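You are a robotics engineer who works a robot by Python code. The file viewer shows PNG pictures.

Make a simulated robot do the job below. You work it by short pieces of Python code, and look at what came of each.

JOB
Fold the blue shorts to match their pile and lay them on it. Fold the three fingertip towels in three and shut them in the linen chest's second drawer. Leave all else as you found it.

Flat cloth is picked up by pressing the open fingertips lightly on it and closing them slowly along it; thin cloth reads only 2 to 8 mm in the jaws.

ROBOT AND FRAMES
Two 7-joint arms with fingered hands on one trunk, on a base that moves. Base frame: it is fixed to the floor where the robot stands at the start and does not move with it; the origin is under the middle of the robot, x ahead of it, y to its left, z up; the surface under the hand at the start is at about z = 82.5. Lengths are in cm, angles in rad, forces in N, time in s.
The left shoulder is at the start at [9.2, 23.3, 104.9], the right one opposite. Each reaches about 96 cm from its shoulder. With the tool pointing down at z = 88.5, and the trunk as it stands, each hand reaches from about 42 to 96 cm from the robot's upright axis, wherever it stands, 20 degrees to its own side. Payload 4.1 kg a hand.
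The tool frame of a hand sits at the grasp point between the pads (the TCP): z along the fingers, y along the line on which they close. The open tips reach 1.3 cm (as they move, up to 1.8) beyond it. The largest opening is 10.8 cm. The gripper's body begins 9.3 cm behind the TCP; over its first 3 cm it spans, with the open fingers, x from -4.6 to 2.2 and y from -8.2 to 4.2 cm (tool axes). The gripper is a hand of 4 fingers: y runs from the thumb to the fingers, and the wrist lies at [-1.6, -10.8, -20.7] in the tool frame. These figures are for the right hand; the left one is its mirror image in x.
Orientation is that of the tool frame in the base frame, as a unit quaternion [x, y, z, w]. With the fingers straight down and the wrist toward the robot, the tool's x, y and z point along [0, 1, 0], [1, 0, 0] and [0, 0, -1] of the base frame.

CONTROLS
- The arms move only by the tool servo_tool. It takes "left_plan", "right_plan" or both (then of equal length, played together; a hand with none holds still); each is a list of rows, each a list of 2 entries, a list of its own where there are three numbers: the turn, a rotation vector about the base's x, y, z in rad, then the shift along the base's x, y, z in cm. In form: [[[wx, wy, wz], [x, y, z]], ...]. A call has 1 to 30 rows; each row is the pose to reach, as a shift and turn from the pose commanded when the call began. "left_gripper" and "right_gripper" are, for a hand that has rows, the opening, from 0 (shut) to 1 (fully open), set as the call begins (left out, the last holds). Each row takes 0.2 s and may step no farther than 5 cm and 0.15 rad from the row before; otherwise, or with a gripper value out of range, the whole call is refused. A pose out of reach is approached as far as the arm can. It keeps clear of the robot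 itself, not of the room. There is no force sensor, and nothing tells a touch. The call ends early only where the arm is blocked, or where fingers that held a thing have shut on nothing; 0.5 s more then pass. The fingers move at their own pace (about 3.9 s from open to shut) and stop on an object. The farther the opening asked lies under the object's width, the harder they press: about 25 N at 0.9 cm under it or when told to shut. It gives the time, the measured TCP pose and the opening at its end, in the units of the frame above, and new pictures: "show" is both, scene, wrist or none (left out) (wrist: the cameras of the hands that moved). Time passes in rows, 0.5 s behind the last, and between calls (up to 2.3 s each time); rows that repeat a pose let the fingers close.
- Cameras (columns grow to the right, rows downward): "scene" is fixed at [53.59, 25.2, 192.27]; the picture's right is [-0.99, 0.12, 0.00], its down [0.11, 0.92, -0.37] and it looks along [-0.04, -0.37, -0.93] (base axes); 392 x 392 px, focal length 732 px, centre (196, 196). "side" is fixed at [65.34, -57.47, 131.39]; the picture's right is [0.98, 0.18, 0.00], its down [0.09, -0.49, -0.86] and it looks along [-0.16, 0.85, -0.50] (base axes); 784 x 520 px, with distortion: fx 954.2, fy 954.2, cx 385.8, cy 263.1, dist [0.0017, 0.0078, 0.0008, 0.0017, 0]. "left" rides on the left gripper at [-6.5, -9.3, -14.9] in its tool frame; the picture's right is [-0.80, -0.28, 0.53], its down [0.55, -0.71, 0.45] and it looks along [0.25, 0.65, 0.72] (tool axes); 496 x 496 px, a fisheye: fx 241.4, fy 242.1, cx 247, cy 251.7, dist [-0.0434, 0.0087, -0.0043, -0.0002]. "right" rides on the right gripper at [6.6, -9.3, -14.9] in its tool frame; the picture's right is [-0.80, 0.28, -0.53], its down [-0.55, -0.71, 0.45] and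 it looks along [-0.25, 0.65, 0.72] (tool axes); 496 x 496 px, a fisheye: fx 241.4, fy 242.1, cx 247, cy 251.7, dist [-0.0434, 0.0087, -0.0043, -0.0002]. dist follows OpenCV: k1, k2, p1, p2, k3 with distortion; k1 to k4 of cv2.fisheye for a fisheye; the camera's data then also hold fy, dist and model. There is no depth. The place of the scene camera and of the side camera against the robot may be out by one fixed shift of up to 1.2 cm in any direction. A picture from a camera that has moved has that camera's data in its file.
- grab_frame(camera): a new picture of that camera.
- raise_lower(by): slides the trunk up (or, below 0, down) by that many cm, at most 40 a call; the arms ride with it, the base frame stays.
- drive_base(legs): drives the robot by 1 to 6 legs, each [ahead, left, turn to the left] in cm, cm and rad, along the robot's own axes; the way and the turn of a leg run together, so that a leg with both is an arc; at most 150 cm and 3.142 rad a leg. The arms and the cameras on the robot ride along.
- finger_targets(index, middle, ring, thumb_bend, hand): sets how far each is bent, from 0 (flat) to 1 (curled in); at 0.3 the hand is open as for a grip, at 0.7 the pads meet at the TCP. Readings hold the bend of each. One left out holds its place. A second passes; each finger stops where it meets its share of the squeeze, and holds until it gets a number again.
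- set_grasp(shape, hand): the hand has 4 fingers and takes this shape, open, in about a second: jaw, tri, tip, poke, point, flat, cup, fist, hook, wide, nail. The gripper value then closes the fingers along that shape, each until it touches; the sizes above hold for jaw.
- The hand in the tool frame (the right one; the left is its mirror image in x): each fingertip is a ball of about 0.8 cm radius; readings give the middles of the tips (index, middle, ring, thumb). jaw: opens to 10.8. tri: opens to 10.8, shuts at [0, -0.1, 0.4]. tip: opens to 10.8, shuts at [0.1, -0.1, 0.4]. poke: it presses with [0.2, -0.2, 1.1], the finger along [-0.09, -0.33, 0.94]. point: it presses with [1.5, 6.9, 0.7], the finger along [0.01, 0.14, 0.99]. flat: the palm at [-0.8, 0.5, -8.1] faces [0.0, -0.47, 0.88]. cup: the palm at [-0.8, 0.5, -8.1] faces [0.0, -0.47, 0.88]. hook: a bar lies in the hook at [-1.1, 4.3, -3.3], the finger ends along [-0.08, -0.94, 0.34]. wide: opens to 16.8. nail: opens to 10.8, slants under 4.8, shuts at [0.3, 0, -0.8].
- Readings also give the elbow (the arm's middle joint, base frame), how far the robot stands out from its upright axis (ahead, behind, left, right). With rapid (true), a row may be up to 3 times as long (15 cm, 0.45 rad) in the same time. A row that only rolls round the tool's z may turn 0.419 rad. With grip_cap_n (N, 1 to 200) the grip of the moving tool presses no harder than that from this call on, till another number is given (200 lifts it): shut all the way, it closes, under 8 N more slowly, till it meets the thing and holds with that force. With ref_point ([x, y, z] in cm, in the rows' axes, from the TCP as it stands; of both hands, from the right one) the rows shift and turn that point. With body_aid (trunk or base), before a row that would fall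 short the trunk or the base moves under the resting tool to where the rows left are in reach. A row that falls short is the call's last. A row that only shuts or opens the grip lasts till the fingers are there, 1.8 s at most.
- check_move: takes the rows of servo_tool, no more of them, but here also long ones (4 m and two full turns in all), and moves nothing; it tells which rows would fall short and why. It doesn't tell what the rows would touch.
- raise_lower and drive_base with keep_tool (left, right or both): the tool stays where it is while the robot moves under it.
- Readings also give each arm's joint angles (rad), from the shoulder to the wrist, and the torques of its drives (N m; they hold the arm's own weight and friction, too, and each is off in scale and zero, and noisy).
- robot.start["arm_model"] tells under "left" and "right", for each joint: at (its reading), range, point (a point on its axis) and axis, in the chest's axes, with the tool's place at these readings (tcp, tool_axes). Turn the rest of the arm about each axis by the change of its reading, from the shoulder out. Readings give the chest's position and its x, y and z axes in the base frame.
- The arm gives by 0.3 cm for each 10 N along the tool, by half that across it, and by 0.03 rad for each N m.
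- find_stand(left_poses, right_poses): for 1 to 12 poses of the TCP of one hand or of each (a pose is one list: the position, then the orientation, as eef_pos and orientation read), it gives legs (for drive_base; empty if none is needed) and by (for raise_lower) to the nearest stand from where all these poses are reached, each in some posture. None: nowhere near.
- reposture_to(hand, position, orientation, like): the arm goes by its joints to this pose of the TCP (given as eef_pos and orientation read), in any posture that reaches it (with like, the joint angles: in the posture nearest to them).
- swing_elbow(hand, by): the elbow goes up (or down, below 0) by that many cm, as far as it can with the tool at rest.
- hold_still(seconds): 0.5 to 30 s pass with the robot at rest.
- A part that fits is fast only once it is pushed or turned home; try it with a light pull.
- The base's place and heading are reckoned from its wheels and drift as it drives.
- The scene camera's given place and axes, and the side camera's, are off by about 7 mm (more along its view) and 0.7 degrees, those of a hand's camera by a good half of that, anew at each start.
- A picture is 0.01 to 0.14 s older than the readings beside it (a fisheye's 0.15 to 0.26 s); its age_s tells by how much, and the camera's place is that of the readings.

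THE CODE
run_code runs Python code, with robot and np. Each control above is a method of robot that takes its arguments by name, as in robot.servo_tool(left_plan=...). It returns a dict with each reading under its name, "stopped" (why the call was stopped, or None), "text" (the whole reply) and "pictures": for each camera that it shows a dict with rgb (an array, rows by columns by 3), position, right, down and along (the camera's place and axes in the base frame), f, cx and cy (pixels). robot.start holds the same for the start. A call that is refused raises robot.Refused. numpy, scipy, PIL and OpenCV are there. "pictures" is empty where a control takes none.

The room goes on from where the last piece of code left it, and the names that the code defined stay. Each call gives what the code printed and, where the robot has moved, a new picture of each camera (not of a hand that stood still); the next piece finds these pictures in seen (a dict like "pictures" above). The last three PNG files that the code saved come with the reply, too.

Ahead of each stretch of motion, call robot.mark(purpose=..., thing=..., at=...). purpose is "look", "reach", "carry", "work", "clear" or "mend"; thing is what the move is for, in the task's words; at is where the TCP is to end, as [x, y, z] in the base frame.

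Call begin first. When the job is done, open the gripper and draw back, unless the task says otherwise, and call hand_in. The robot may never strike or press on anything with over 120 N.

Request:
begin()

```text
The code runs in /workdir/runs/start0.
t: 0.0
left_eef_pos: [46.03, 16.02, 104.08]
left_orientation: [0.706, 0.708, -0.001, -0.001]
left_grip_width: 10.74
left_shape: jaw
left_bend: [0.3, 0.3, 0.3, 0.3]
left_fingertips: [[-0.94, 6.11, 0.39], [1.07, 6.14, 0.41], [2.88, 6.2, 0.01], [0.71, -6.09, 0.31]]
left_joint angles: [1.607, 1.203, -0.782, 2.175, -1.637, 1.782, -1.84]
left_joint torques: [13.37, 4.22, 7.85, -3.47, -0.2, -0.15, 0.11]
left_elbow: [34.5, 49.7, 116.4]
right_eef_pos: [53.71, -24.34, 104.06]
right_orientation: [0.706, 0.708, -0.001, -0.001]
right_grip_width: 10.78
right_shape: jaw
right_bend: [0.3, 0.3, 0.3, 0.3]
right_fingertips: [[0.87, 6.11, 0.42], [-0.92, 6.21, 0.41], [-2.73, 6.15, -0.06], [-0.78, -6.13, 0.14]]
right_joint angles: [1.295, 1.253, -0.515, 1.969, -1.775, 1.778, -2.238]
right_joint torques: [16.54, 8.99, 7.23, -0.99, -0.01, -0.55, 0.19]
right_elbow: [32.4, -53.5, 109.6]
trunk travel left (down, up): [-53.4, 40.6]
robot x, y, heading: [-0.29, -0.02, 0.005]
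stands out: [62.0, 29.0, 57.0, 62.0]
chest position: [0.38, -0.03, 102.68]
chest axes: [[1.0, 0.0, -0.0037], [0.0, 1.0, 0.0003], [0.0037, -0.0003, 1.0]]
at 0 s; pictures: scene, right, left, side
```

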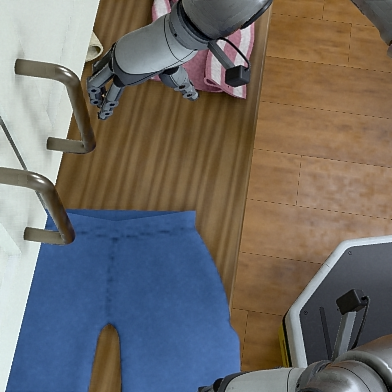

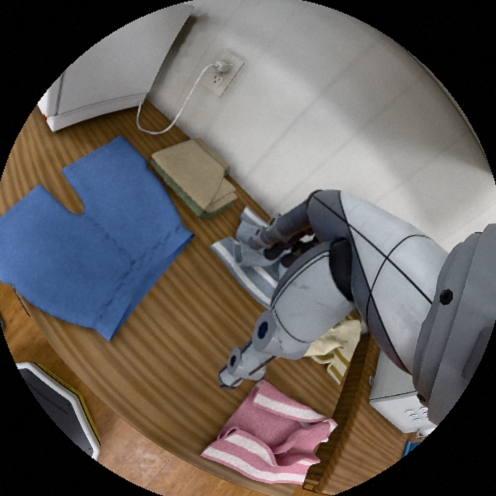

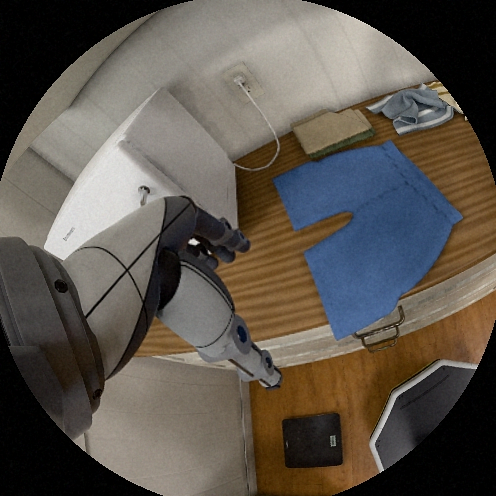

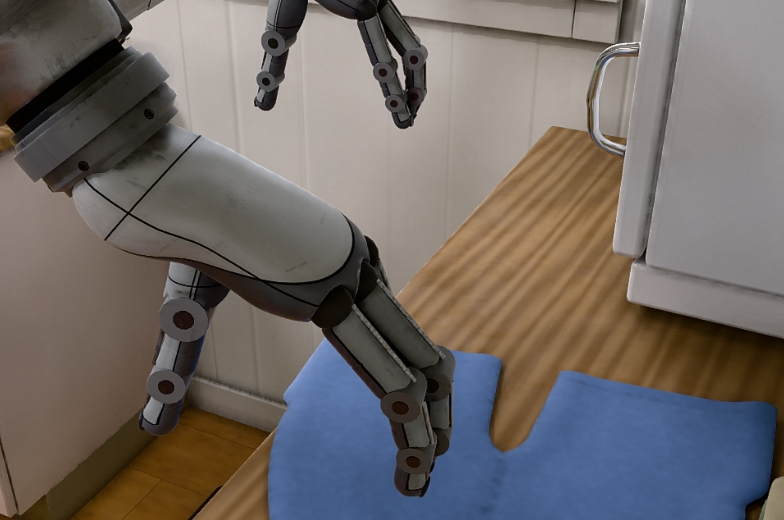

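```python
import cv2, os, json
from PIL import Image
print(robot.start.keys())
P=robot.start['pictures']
for k,v in P.items():
    print(k,{a:(b if a!='rgb' else b.shape) for a,b in v.items()})
print(robot.start['arm_model'])
print(robot.start['text'])
def save(img,name,s=1):
    im=Image.fromarray(np.asarray(img).astype(np.uint8))
    if s!=1: im=im.resize((int(im.width*s),int(im.height*s)),Image.LANCZOS)
    im.save(name)
save(P['scene']['rgb'],'a.png',2.6)
save(P['right']['rgb'],'b.png',2.4)
save(P['left']['rgb'],'c.png',2.4)
```

```text
dict_keys(['stopped', 'text', 't', 'left_eef_pos', 'left_orientation', 'left_grip_width', 'left_shape', 'left_bend', 'left_fingertips', 'left_joint angles', 'left_joint torques', 'left_elbow', 'right_eef_pos', 'right_orientation', 'right_grip_width', 'right_shape', 'right_bend', 'right_fingertips', 'right_joint angles', 'right_joint torques', 'right_elbow', 'trunk travel left (down, up)', 'robot x, y, heading', 'stands out', 'chest position', 'chest axes', 'pictures', 'arm_model'])
scene {'position': array([ 53.59,  25.2 , 192.27]), 'right': array([-0.9931,  0.1177,  0.    ]), 'down': array([ 0.1093,  0.9224, -0.3705]), 'along': array([-0.0436, -0.368 , -0.9288]), 'f': 731.5, 'cx': 196.0, 'cy': 196.0, 'age_s': 0.048, 'rgb': (392, 392, 3)}
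right {'position': array([ 44.5 , -17.8 , 118.95]), 'right': array([ 0.2856, -0.7973,  0.5317]), 'down': array([-0.7066, -0.55  , -0.4452]), 'along': array([ 0.6475, -0.2486, -0.7204]), 'f': 241.4, 'cx': 247.0, 'cy': 251.7, 'fy': 242.1, 'dist': array([-0.0434,  0.0087, -0.0043, -0.0002]), 'model': 'fisheye', 'age_s': 0.22, 'rgb': (496, 496, 3)}
left {'position': array([ 36.72,   9.48, 119.02]), 'right': array([-0.2827, -0.7983, -0.5319]), 'down': array([-0.7067,  0.5482, -0.4472]), 'along': array([ 0.6486,  0.2495, -0.7191]), 'f': 241.4, 'cx': 247.0, 'cy': 251.7, 'fy': 242.1, 'dist': array([-0.0434,  0.0087, -0.0043, -0.0002]), 'model': 'fisheye', 'age_s': 0.174, 'rgb': (496, 496, 3)}
side {'position': array([ 65.34, -57.47, 131.39]), 'right': array([0.983 , 0.1835, 0.    ]), 'down': array([ 0.0922, -0.4938, -0.8647]), 'along': array([-0.1587,  0.85  , -0.5024]), 'f': 954.2, 'cx': 385.8, 'cy': 263.1, 'fy': 954.2, 'dist': array([0.0017, 0.0078, 0.0008, 0.0017, 0.    ]), 'model': 'radial', 'age_s': 0.024, 'rgb': (520, 784, 3)}
{'left': {'at': [1.6078, 1.20288, -0.78121, 2.17503, -1.63677, 1.78181, -1.83923], 'range': [[-1.15192, 2.96706], [-0.40143, 2.56563], [-2.56563, 2.56563], [0.03491, 2.51327], [-2.86234, 2.86234], [-2.00713, 2.00713], [-3.00197, 3.00197]], 'point': [[6.62, 16.6, 0.05], [8.79, 23.29, 2.21], [15.88, 31.83, 5.15], [34.1, 49.76, 13.81], [37.49, 40.6, 18.92], [34.3, 17.7, 22.38], [37.64, 17.71, 18.01]], 'axis': [[0.0011, -0.9554, -0.2952], [-0.0405, -0.295, 0.9546], [-0.618, -0.7434, -0.2559], [0.586, -0.2185, -0.7803], [-0.0802, 0.9426, -0.3242], [0.7659, 0.2664, 0.5851], [-0.6069, -0.0005, 0.7947]], 'slides': [False, False, False, False, False, False, False], 'tcp': [45.26, 16.09, 1.76], 'tool_axes': [[-0.0014, 1.0, -0.0005], [1.0, 0.0014, 0.0064], [0.0064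, -0.0005, -1.0]]}, 'right': {'at': [1.29451, 1.25402, -0.514, 1.96908, -1.77483, 1.77814, -2.23838], 'range': [[-1.15192, 2.96706], [-0.40143, 2.56563], [-2.56563, 2.56563], [0.03491, 2.51327], [-2.86234, 2.86234], [-2.00713, 2.00713], [-3.00197, 3.00197]], 'point': [[6.62, -16.53, 0.06], [8.71, -23.43, 1.58], [15.1, -32.91, 2.64], [31.96, -53.51, 7.06], [38.11, -47.19, 13.68], [42.03, -25.89, 22.48], [45.36, -25.89, 18.1]], 'axis': [[-0.0011, -0.9552, 0.2958], [-0.2694, -0.2846, -0.92], [0.5562, -0.8259, 0.0926], [-0.5522, -0.2839, 0.7839], [0.3567, 0.7694, 0.5299], [-0.626, 0.6179, -0.4757], [0.6051, 0.0001, -0.7961]], 'slides': [False, False, False, False, False, False, False], 'tcp': [52.94, -24.27, 1.83], 'tool_axes': [[-0.0012, 1.0, -0.0008], [1.0, 0.0012, 0.0042], [0.0042, -0.0008, -1.0]]}}
t: 0.0
left_eef_pos: [46.03, 16.02, 104.08]
left_orientation: [0.706, 0.708, -0.001, -0.001]
left_grip_width: 10.74
left_shape: jaw
left_bend: [0.3, 0.3, 0.3, 0.3]
left_fingertips: [[-0.94, 6.11, 0.39], [1.07, 6.14, 0.41], [2.88, 6.2, 0.01], [0.71, -6.09, 0.31]]
left_joint angles: [1.607, 1.203, -0.782, 2.175, -1.637, 1.782, -1.84]
left_joint torques: [13.37, 4.22, 7.85, -3.47, -0.2, -0.15, 0.11]
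left_elbow: [34.5, 49.7, 116.4]
right_eef_pos: [53.71, -24.34, 104.06]
right_orientation: [0.706, 0.708, -0.001, -0.001]
right_grip_width: 10.78
right_shape: jaw
right_bend: [0.3, 0.3, 0.3, 0.3]
right_fingertips: [[0.87, 6.11, 0.42], [-0.92, 6.21, 0.41], [-2.73, 6.15, -0.06], [-0.78, -6.13, 0.14]]
right_joint angles: [1.295, 1.253, -0.515, 1.969, -1.775, 1.778, -2.238]
right_joint torques: [16.54, 8.99, 7.23, -0.99, -0.01, -0.55, 0.19]
right_elbow: [32.4, -53.5, 109.6]
trunk travel left (down, up): [-53.4, 40.6]
robot x, y, heading: [-0.29, -0.02, 0.005]
stands out: [62.0, 29.0, 57.0, 62.0]
chest position: [0.38, -0.03, 102.68]
chest axes: [[1.0, 0.0, -0.0037], [0.0, 1.0, 0.0003], [0.0037, -0.0003, 1.0]]
at 0 s; pictures: a.png, b.png, c.png
```

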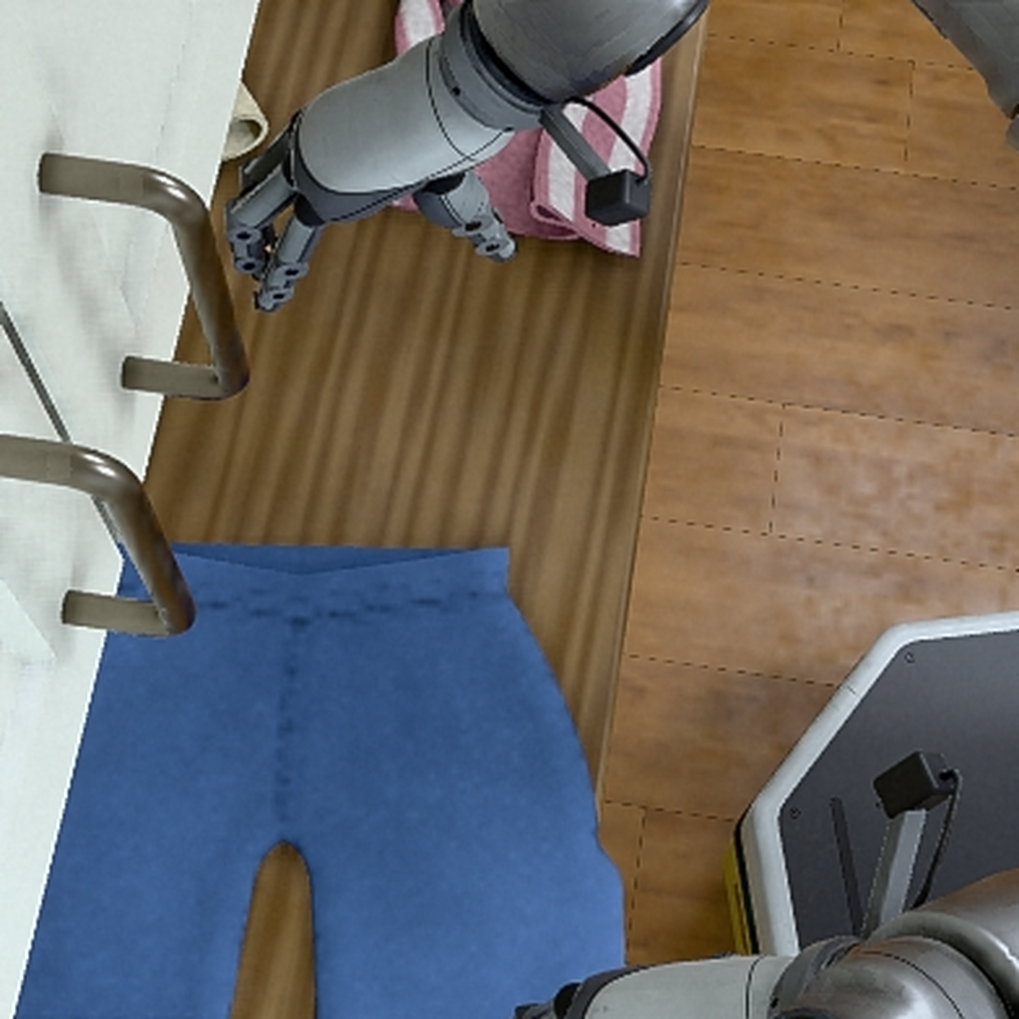

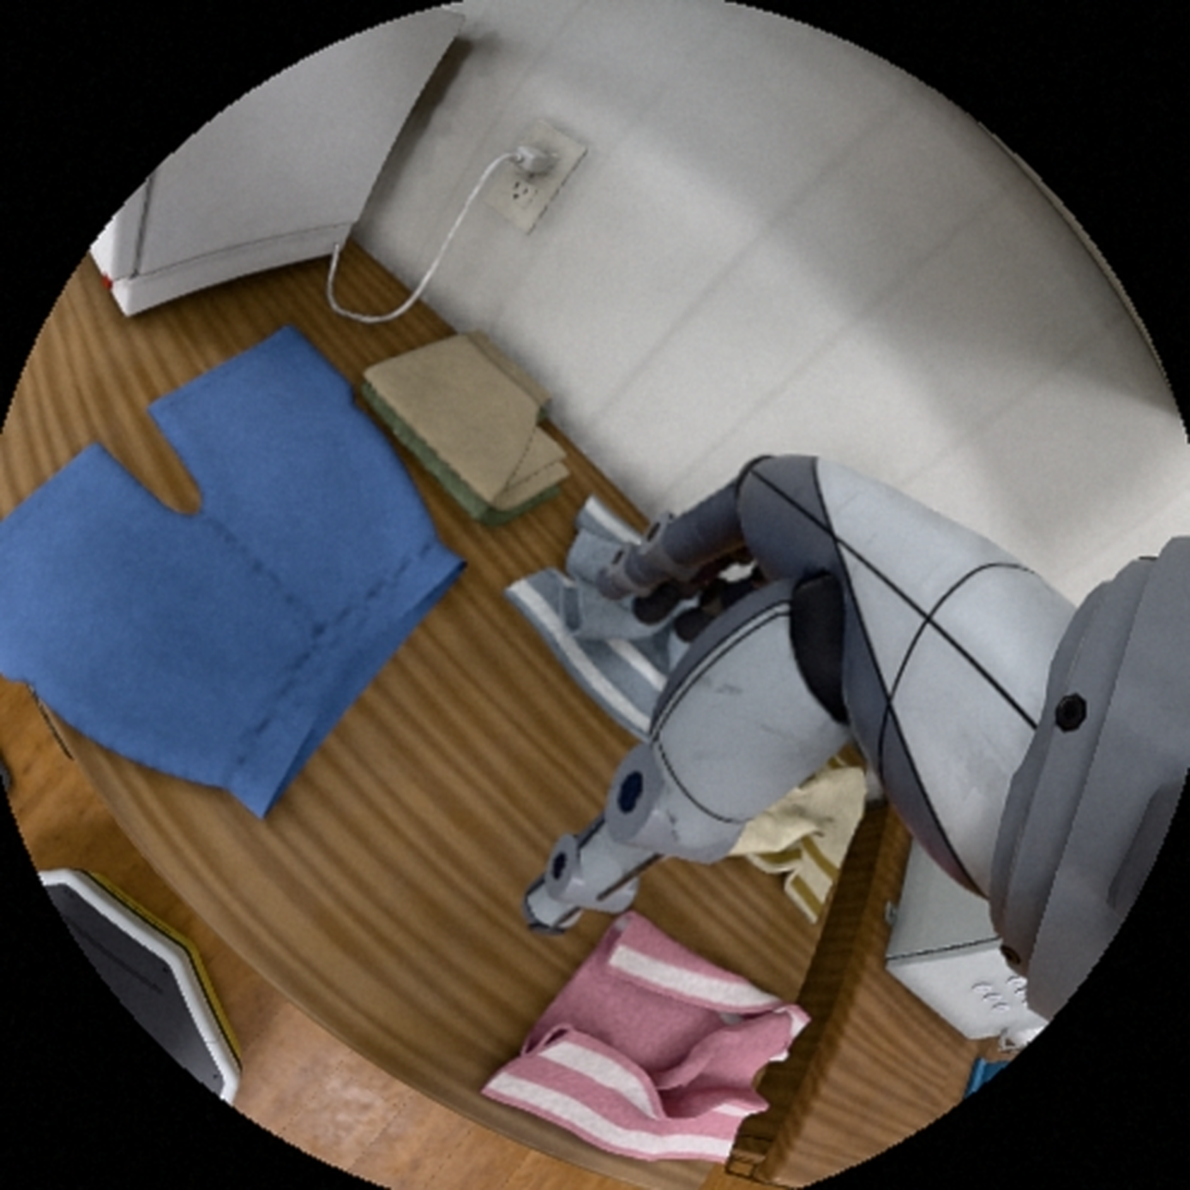

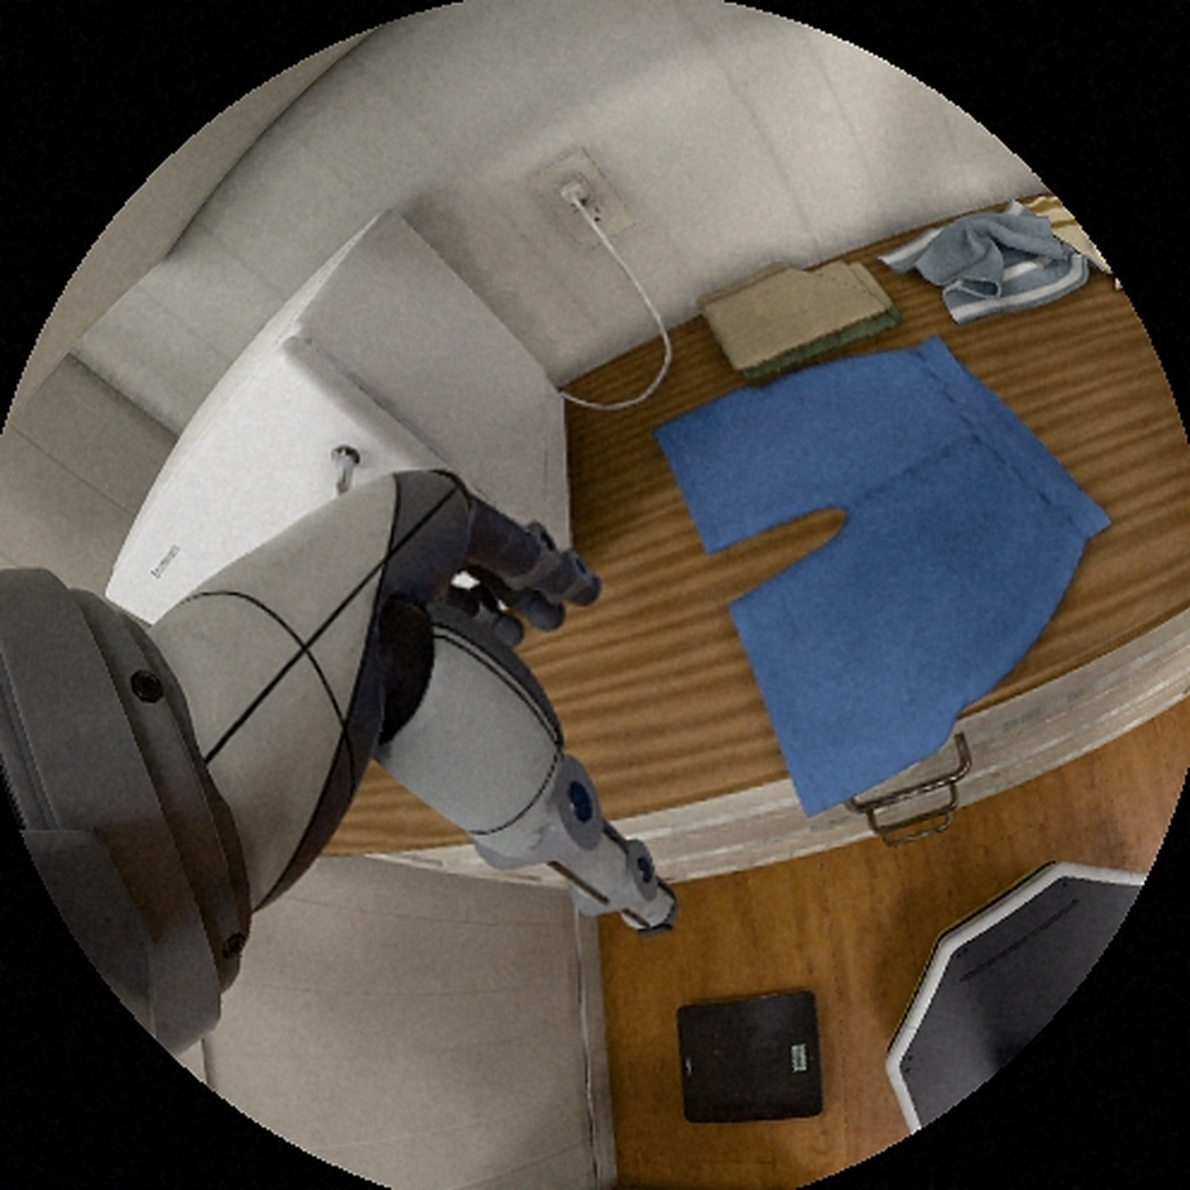

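```python
from scipy.spatial.transform import Rotation as Rot
def proj(c,X):
    X=np.asarray(X,float); d=X-c['position']
    x=d@c['right']; y=d@c['down']; z=d@c['along']
    fx=c['f']; fy=c.get('fy',fx)
    if c.get('model')=='fisheye':
        r=np.hypot(x,y); th=np.arctan2(r,z); k=c['dist']
        td=th*(1+k[0]*th**2+k[1]*th**4+k[2]*th**6+k[3]*th**8)
        s=td/np.maximum(r,1e-9)
        u=fx*x*s+c['cx']; v=fy*y*s+c['cy']
        bad=th>1.35
    else:
        zz=np.maximum(z,1e-6)
        a=x/zz;b=y/zz
        if 'dist' in c:
            k1,k2,p1,p2,k3=c['dist']; r2=a*a+b*b
            f=1+k1*r2+k2*r2**2+k3*r2**3
            a,b=a*f+2*p1*a*b+p2*(r2+2*a*a), b*f+p1*(r2+2*b*b)+2*p2*a*b
        u=fx*a+c['cx']; v=fy*b+c['cy']; bad=z<=0
    u=np.where(bad,-1e4,u); v=np.where(bad,-1e4,v)
    return np.stack([u,v],-1)
def ray(c,u,v):
    fx=c['f']; fy=c.get('fy',fx)
    a=(u-c['cx'])/fx; b=(v-c['cy'])/fy
    if c.get('model')=='fisheye':
        td=np.hypot(a,b); th=td; k=c['dist']
        for _ in range(20):
            th=td/(1+k[0]*th**2+k[1]*th**4+k[2]*th**6+k[3]*th**8)
        s=np.sin(th)/max(td,1e-9)
        d=a*s*c['right']+b*s*c['down']+np.cos(th)*c['along']
    else:
        if 'dist' in c:
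            p=cv2.undistortPoints(np.array([[[a,b]]],float),np.eye(3),np.array(c['dist']))[0,0]; a,b=p
        d=a*c['right']+b*c['down']+c['along']
    return d/np.linalg.norm(d)
def hit(c,u,v,z=82.5,ax=2):
    d=ray(c,u,v); t=(z-c['position'][ax])/d[ax]; return c['position']+t*d
def tri(obs):
    A=np.zeros((3,3)); b=np.zeros(3)
    for c,u,v in obs:
        d=ray(c,u,v); M=np.eye(3)-np.outer(d,d); A+=M; b+=M@c['position']
    X=np.linalg.solve(A,b)
    res=[float(np.linalg.norm(np.cross(X-c['position'],ray(c,u,v)))) for c,u,v in obs]
    return X.round(2),np.round(res,2)
def ortho(c,x0=25,x1=105,y0=-70,y1=60,z=82.5,s=9,grid=10,name=None):
    # picture: up = +x, left = +y
    H=int((x1-x0)*s); W=int((y1-y0)*s)
    xs=x1-(np.arange(H)+.5)/s; ys=y1-(np.arange(W)+.5)/s
    X=np.stack([np.repeat(xs[:,None],W,1),np.repeat(ys[None],H,0),np.full((H,W),z)],-1)
    uv=proj(c,X).astype(np.float32)
    im=cv2.remap(np.ascontiguousarray(c['rgb']).astype(np.uint8),uv[...,0],uv[...,1],cv2.INTER_CUBIC)
    if grid:
        ov=im.copy()
        for x in np.arange(np.ceil(x0/grid)*grid,x1+.01,grid):
            r=int((x1-x)*s); cv2.line(ov,(0,r),(W,r),(255,255,0),1)
        for y in np.arange(np.ceil(y0/grid)*grid,y1+.01,grid):
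            r=int((y1-y)*s); cv2.line(ov,(r,0),(r,H),(255,255,0),1)
        im=cv2.addWeighted(ov,.3,im,.7,0)
        for x in np.arange(np.ceil(x0/grid)*grid,x1+.01,grid):
            r=int((x1-x)*s); cv2.putText(im,'%g'%x,(2,r-2),0,.45,(255,255,0),1,cv2.LINE_AA)
        for y in np.arange(np.ceil(y0/grid)*grid,y1+.01,grid):
            r=int((y1-y)*s); cv2.putText(im,'%g'%y,(r+2,12),0,.45,(255,255,0),1,cv2.LINE_AA)
    if name: save(im,name)
    return im
P0=P
ortho(P['right'],name='a.png');ortho(P['left'],name='b.png')
a=ortho(P['scene'],s=6);b=ortho(P['side'],s=6); save(np.vstack([a,b]),'c.png')
```

```text
at 0 s; pictures: a.png, b.png, c.png
```

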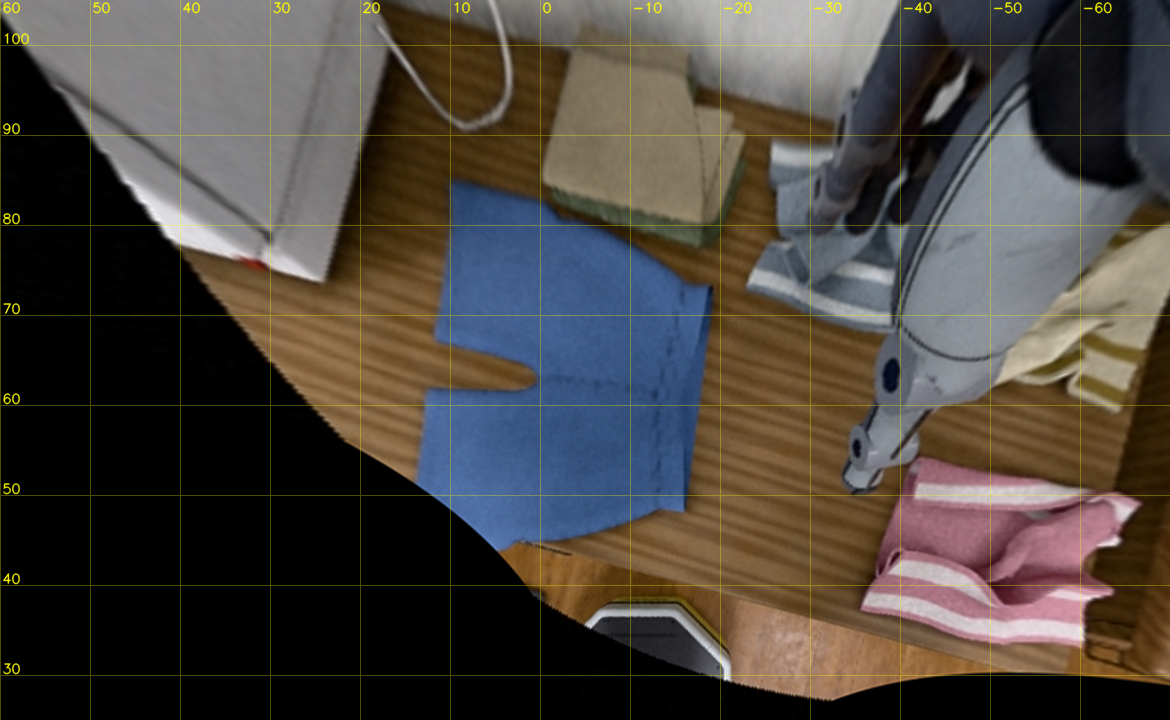

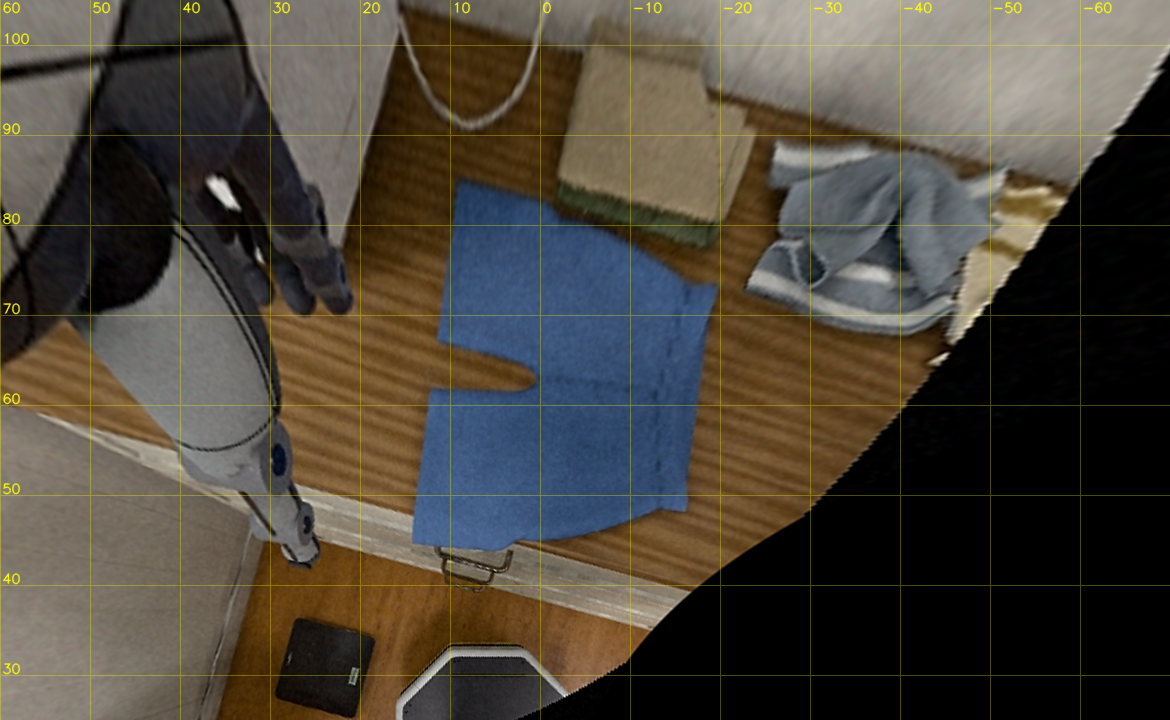

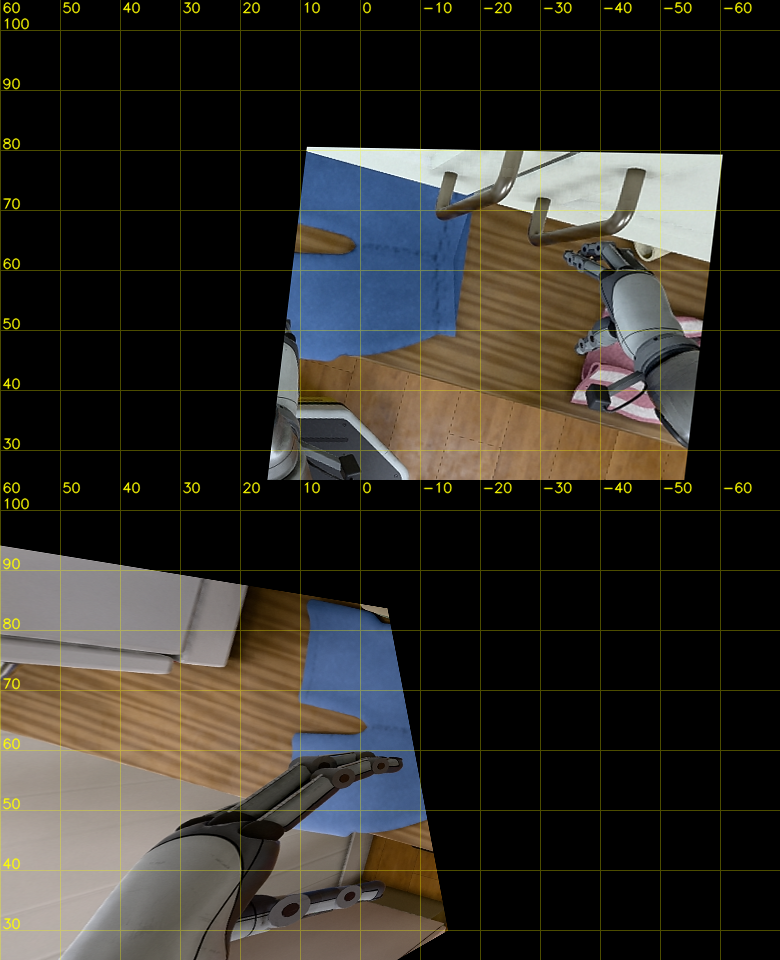

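```python
def view(c,target,fov=40,size=800,up=(0,0,1),name=None,gain=1):
    a=np.asarray(target,float)-c['position']; a/=np.linalg.norm(a)
    r=np.cross(a,up); r/=np.linalg.norm(r); d=np.cross(a,r)
    f=size/2/np.tan(np.radians(fov/2))
    u,v=np.meshgrid(np.arange(size)-size/2,np.arange(size)-size/2)
    X=c['position']+100*(a+u[...,None]/f*r+v[...,None]/f*d)
    uv=proj(c,X).astype(np.float32)
    im=cv2.remap(np.ascontiguousarray(c['rgb']).astype(np.uint8),uv[...,0],uv[...,1],cv2.INTER_CUBIC)
    im=np.clip(im.astype(float)*gain,0,255).astype(np.uint8)
    if name: save(im,name)
    return dict(position=c['position'],right=r,down=d,along=a,f=f,cx=size/2,cy=size/2,rgb=im)
def avg(cam,n=6):
    ps=[robot.grab_frame(camera=cam)['pictures'][cam] for _ in range(n)]
    c=dict(ps[-1]); c['rgb']=np.mean([p['rgb'].astype(float) for p in ps],0).round().astype(np.uint8); return c
R0=avg('right');L0=avg('left')
v1=view(R0,[88,-10,84],35,700);v2=view(L0,[88,-10,84],35,700)
save(np.hstack([v1['rgb'],v2['rgb']]),'a.png')
v3=view(R0,[60,-70,84],80,900,name='b.png')
v4=view(L0,[45,8,60],60,900,up=(1,0,0),name='c.png')
```

```text
at 0 s; pictures: a.png, b.png, c.png
```

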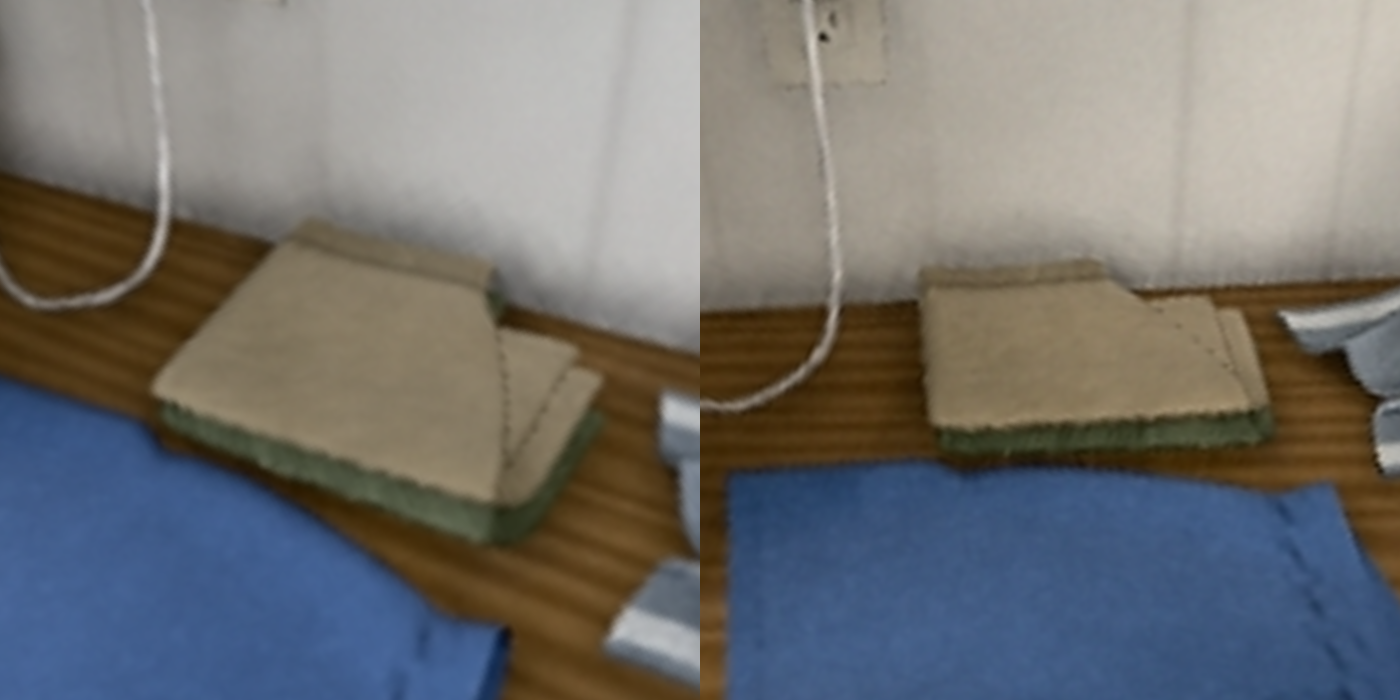

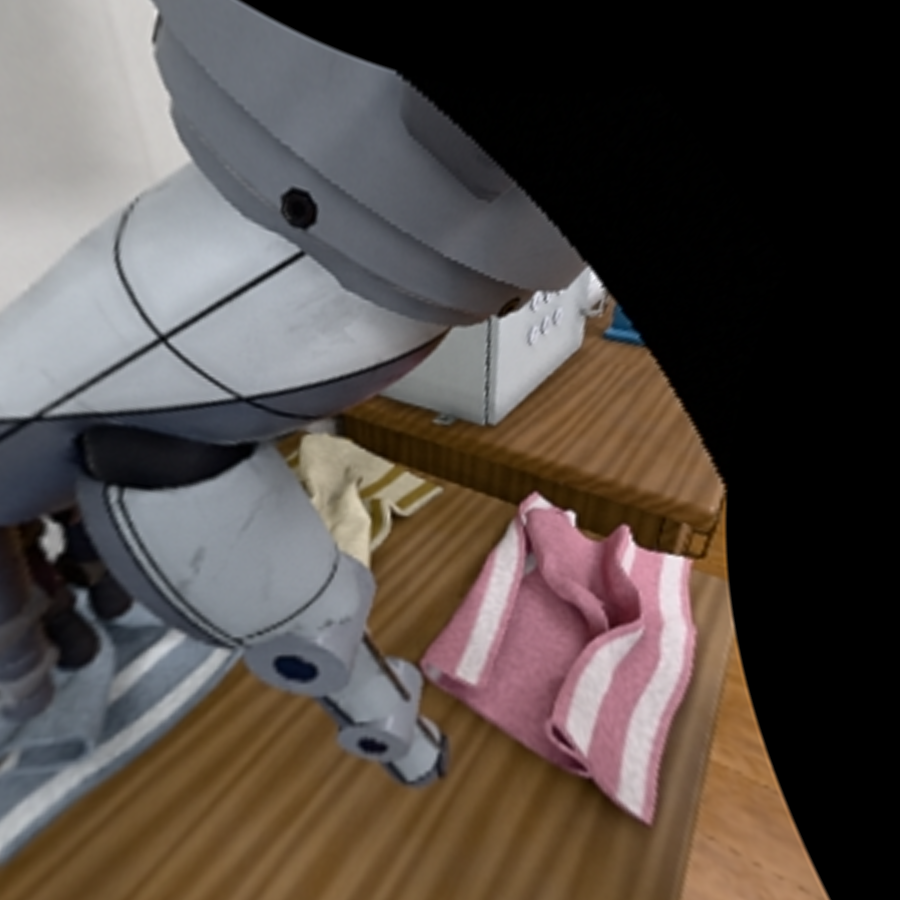

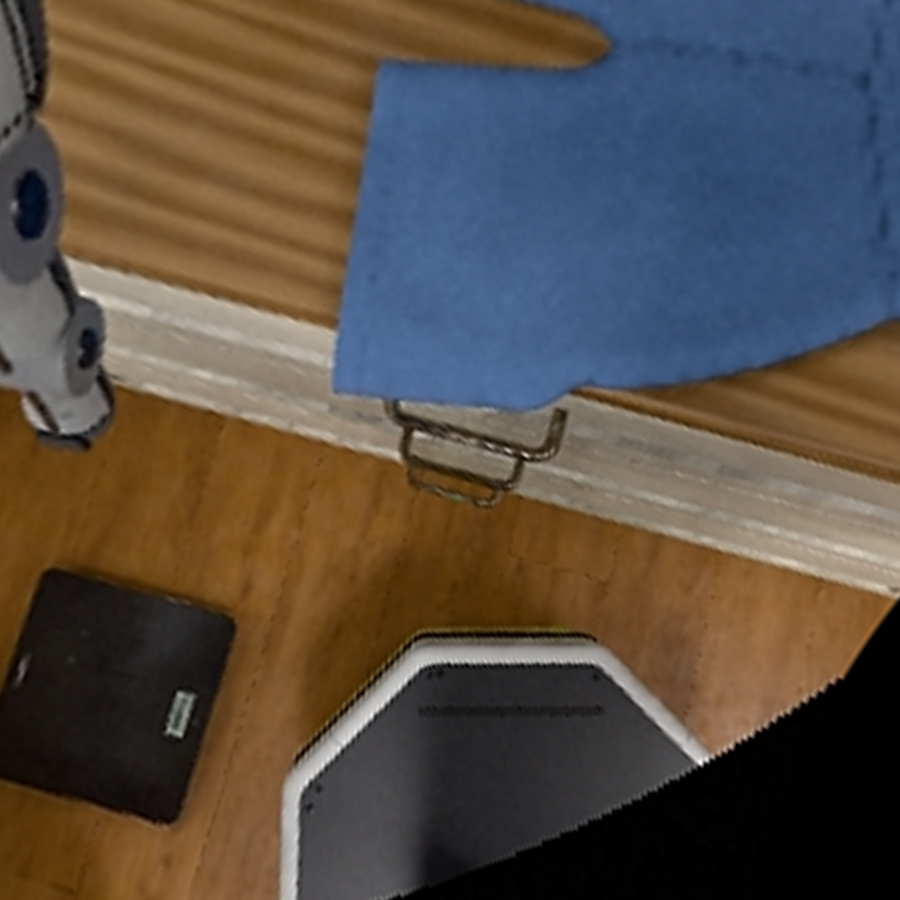

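```python
a=ortho(R0,40,105,-28,20,s=14,grid=5); b=ortho(L0,40,105,-28,20,s=14,grid=5)
save(np.hstack([a,b]),'a.png')
# pile points picked in v1 (right cam view) and v2 (left cam view)
pts={'near-left top':((153,385),(932-700,422)),'near-right top':((497,503),(1252-700,408)),'waist left':((308,217),(920-700,268)),'waist right':((497,268),(1100-700,260)),
'hem1 right':((578,347),(1209-700,296)),'hem2 right':((603,376),(1243-700,309)),'green near-right bottom':((500,545),(1268-700,441)),'shorts waist far':((512,629),(1336-700,486))}
for k,(p,q) in pts.items(): print(k,tri([(v1,*p),(v2,*q)]))
a=ortho(R0,72,105,-28,5,z=86.5,s=20,grid=5); b=ortho(L0,72,105,-28,5,z=86.5,s=20,grid=5)
save(np.hstack([a,b]),'b.png')
```

```text
near-left top (array([82.73, -1.38, 84.7 ]), array([0.05, 0.05]))
near-right top (array([ 78.61, -18.13,  84.03]), array([0.01, 0.01]))
waist left (array([99.73, -5.36, 84.36]), array([0.06, 0.06]))
waist right (array([ 96.4 , -16.78,  84.38]), array([0.13, 0.13]))
hem1 right (array([ 89.77, -21.35,  84.39]), array([0., 0.]))
hem2 right (array([ 87.68, -22.59,  84.36]), array([0.02, 0.02]))
green near-right bottom (array([ 77.3 , -18.47,  82.72]), array([0.08, 0.08]))
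shorts waist far (array([ 72.24, -19.26,  83.42]), array([0.21, 0.21]))
at 0 s; pictures: a.png, b.png
```

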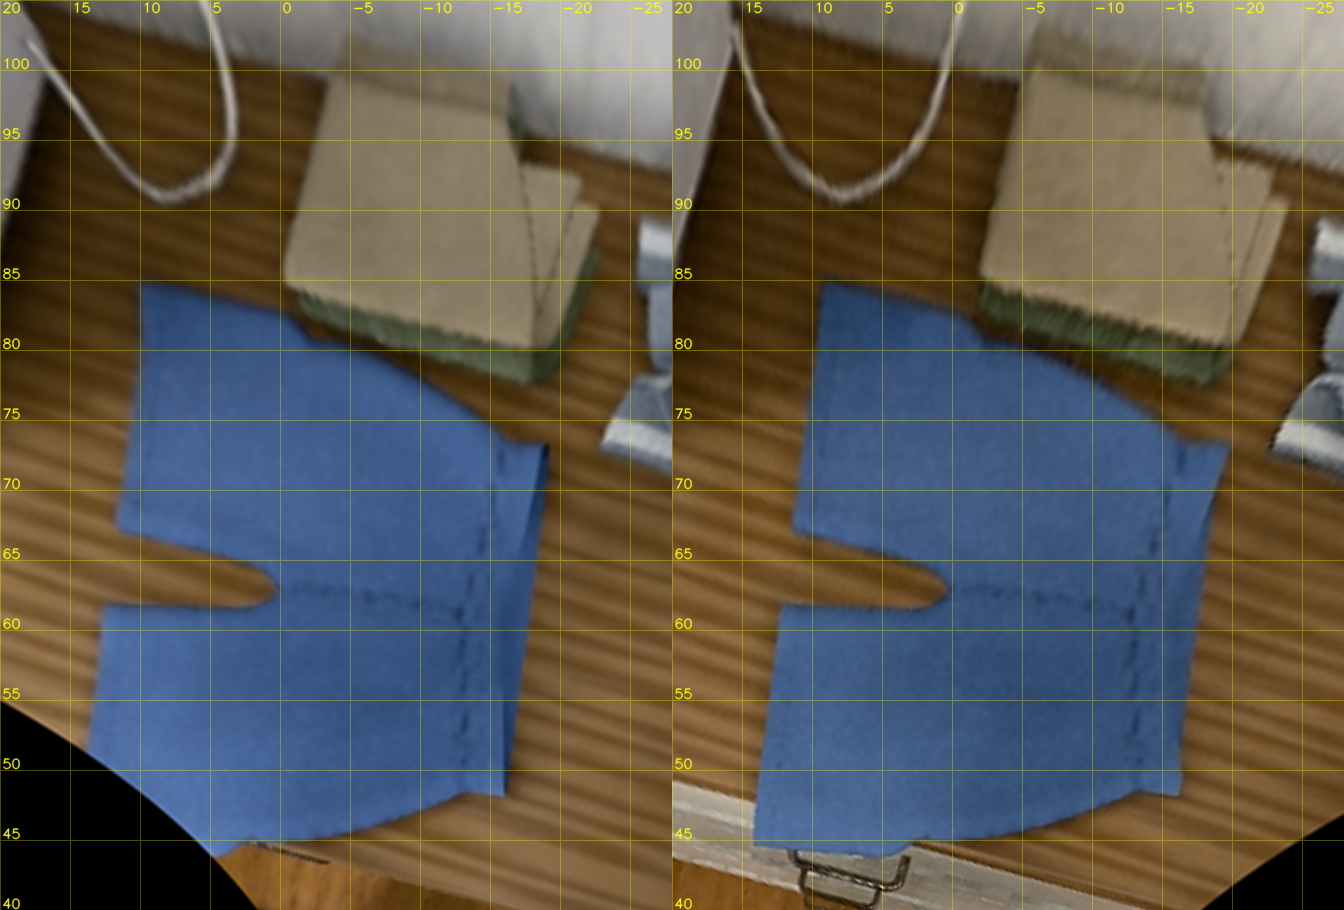

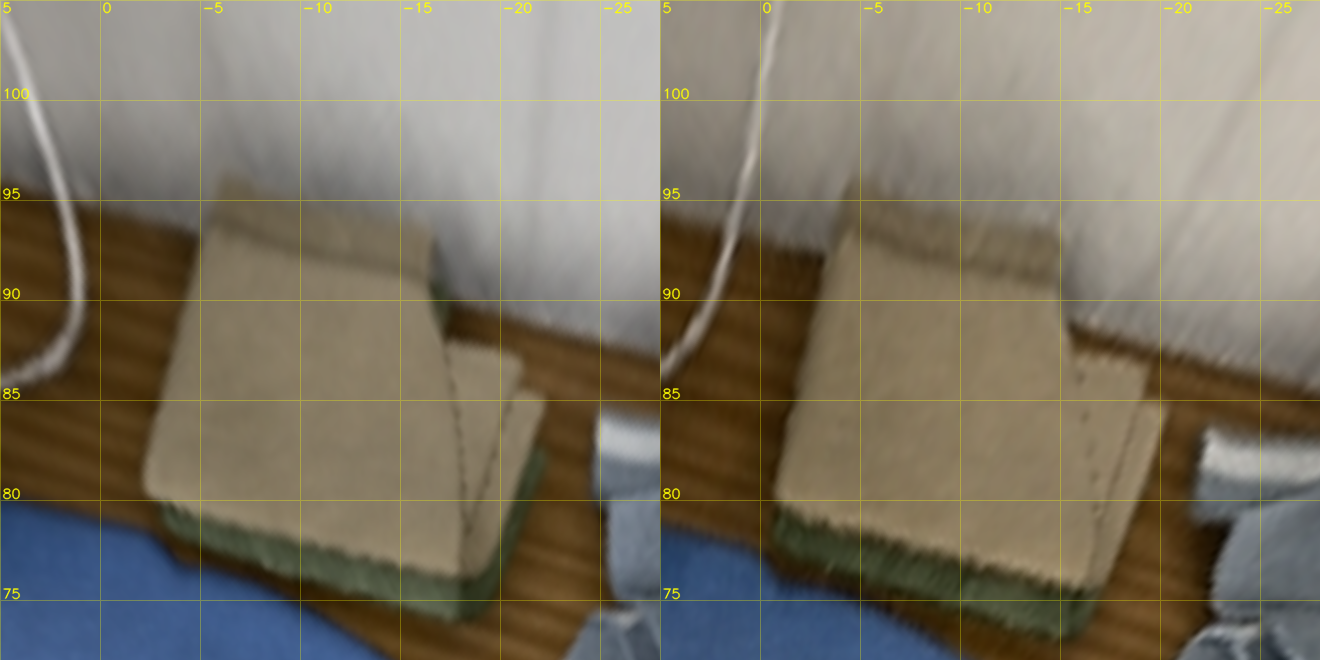

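```python
# counter edge
E=[hit(L0,u/2.4,v/2.4) for u,v in [(620,820),(780,780),(985,700),(1180,610)]]
print(np.round(E,1))
E2=[hit(R0,u/2.4,v/2.4) for u,v in [(110,820),(250,982),(480,1118),(700,1185)]]
print(np.round(E2,1))
A=np.array(E+E2)[:,:2]; k=np.polyfit(A[:,1],A[:,0],1); print(k,np.degrees(np.arctan(k[0])))
TH=-np.arctan(k[0]); U=np.array([np.cos(TH),np.sin(TH),0]); V=np.array([-np.sin(TH),np.cos(TH),0]); Z=np.array([0,0,1.])
print(A@U[:2])
def hitu(c,px,py,u0):
    d=ray(c,px,py); t=(u0-c['position']@U)/(d@U); X=c['position']+t*d; return X
def uvz(X): X=np.asarray(X,float); return np.array([X@U,X@V,X[2]])
def xyz(u,v,z): return u*U+v*V+z*Z
print('wall foot',[uvz(hit(R0,u/2.4,v/2.4)).round(1) for u,v in [(380,262),(620,492)]],[uvz(hit(L0,u/2.4,v/2.4)).round(1) for u,v in [(600,372),(1020,200)]])
print('cab bottom at wall',[uvz(hitu(L0,u/2.4,v/2.4,97)).round(1) for u,v in [(350,58),(250,150),(175,250)]],[uvz(hitu(R0,u/2.4,v/2.4,97)).round(1) for u,v in [(1000,150),(1100,260),(1160,370)]])
view(L0,[90,20,125],90,900,name='a.png',gain=1.3); view(R0,[90,-30,125],90,900,name='b.png',gain=1.3)
S0=avg('scene',3); D0=avg('side',3)
for zc in (125,130,135,140):
    print(zc,[uvz(hit(S0,u/2.6,v/2.6,zc)).round(1) for u,v in [(258,5),(20,1010)]])
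print('fridge corner',uvz(hit(R0,128/2.4,316/2.4)).round(1),uvz(hit(D0,629,302)).round(1))
```

```text
[[ 50.9  26.3  82.5]
 [ 47.8  14.7  82.5]
 [ 44.5   0.6  82.5]
 [ 39.6 -15.9  82.5]]
[[ 42.   -7.8  82.5]
 [ 38.4 -19.7  82.5]
 [ 35.1 -36.3  82.5]
 [ 30.5 -58.3  82.5]]
[ 0.24381335 44.04105557] 13.702143124263587
[43.19320162 42.94297211 43.10700808 42.21538693 42.66369105 41.93097825
 42.74998124 43.49804953]
wall foot [array([97.8, 35.7, 82.5]), array([96.6, -5.8, 82.5])] [array([95.9, 33.6, 82.5]), array([ 95.3, -30.7,  82.5])]
cab bottom at wall [array([ 97. ,  30.9, 133. ]), array([ 97. ,  45.7, 133.4]), array([ 97. ,  61.8, 133. ])] [array([ 97. ,  -6.5, 133.9]), array([ 97. , -18. , 134.9]), array([ 97. , -28.5, 134.4])]
125 [array([ 62.8, -11.1, 125. ]), array([ 63.8,  31. , 125. ])]
130 [array([ 61.5,  -7.5, 130. ]), array([ 62.5,  31.5, 130. ])]
135 [array([ 60.3,  -4. , 135. ]), array([ 61.2,  31.9, 135. ])]
140 [array([ 59.1,  -0.4, 140. ]), array([ 59.9,  32.4, 140. ])]
fridge corner [66.  40.6 82.5] [66.6 39.2 82.5]
at 0 s; pictures: a.png, b.png
```

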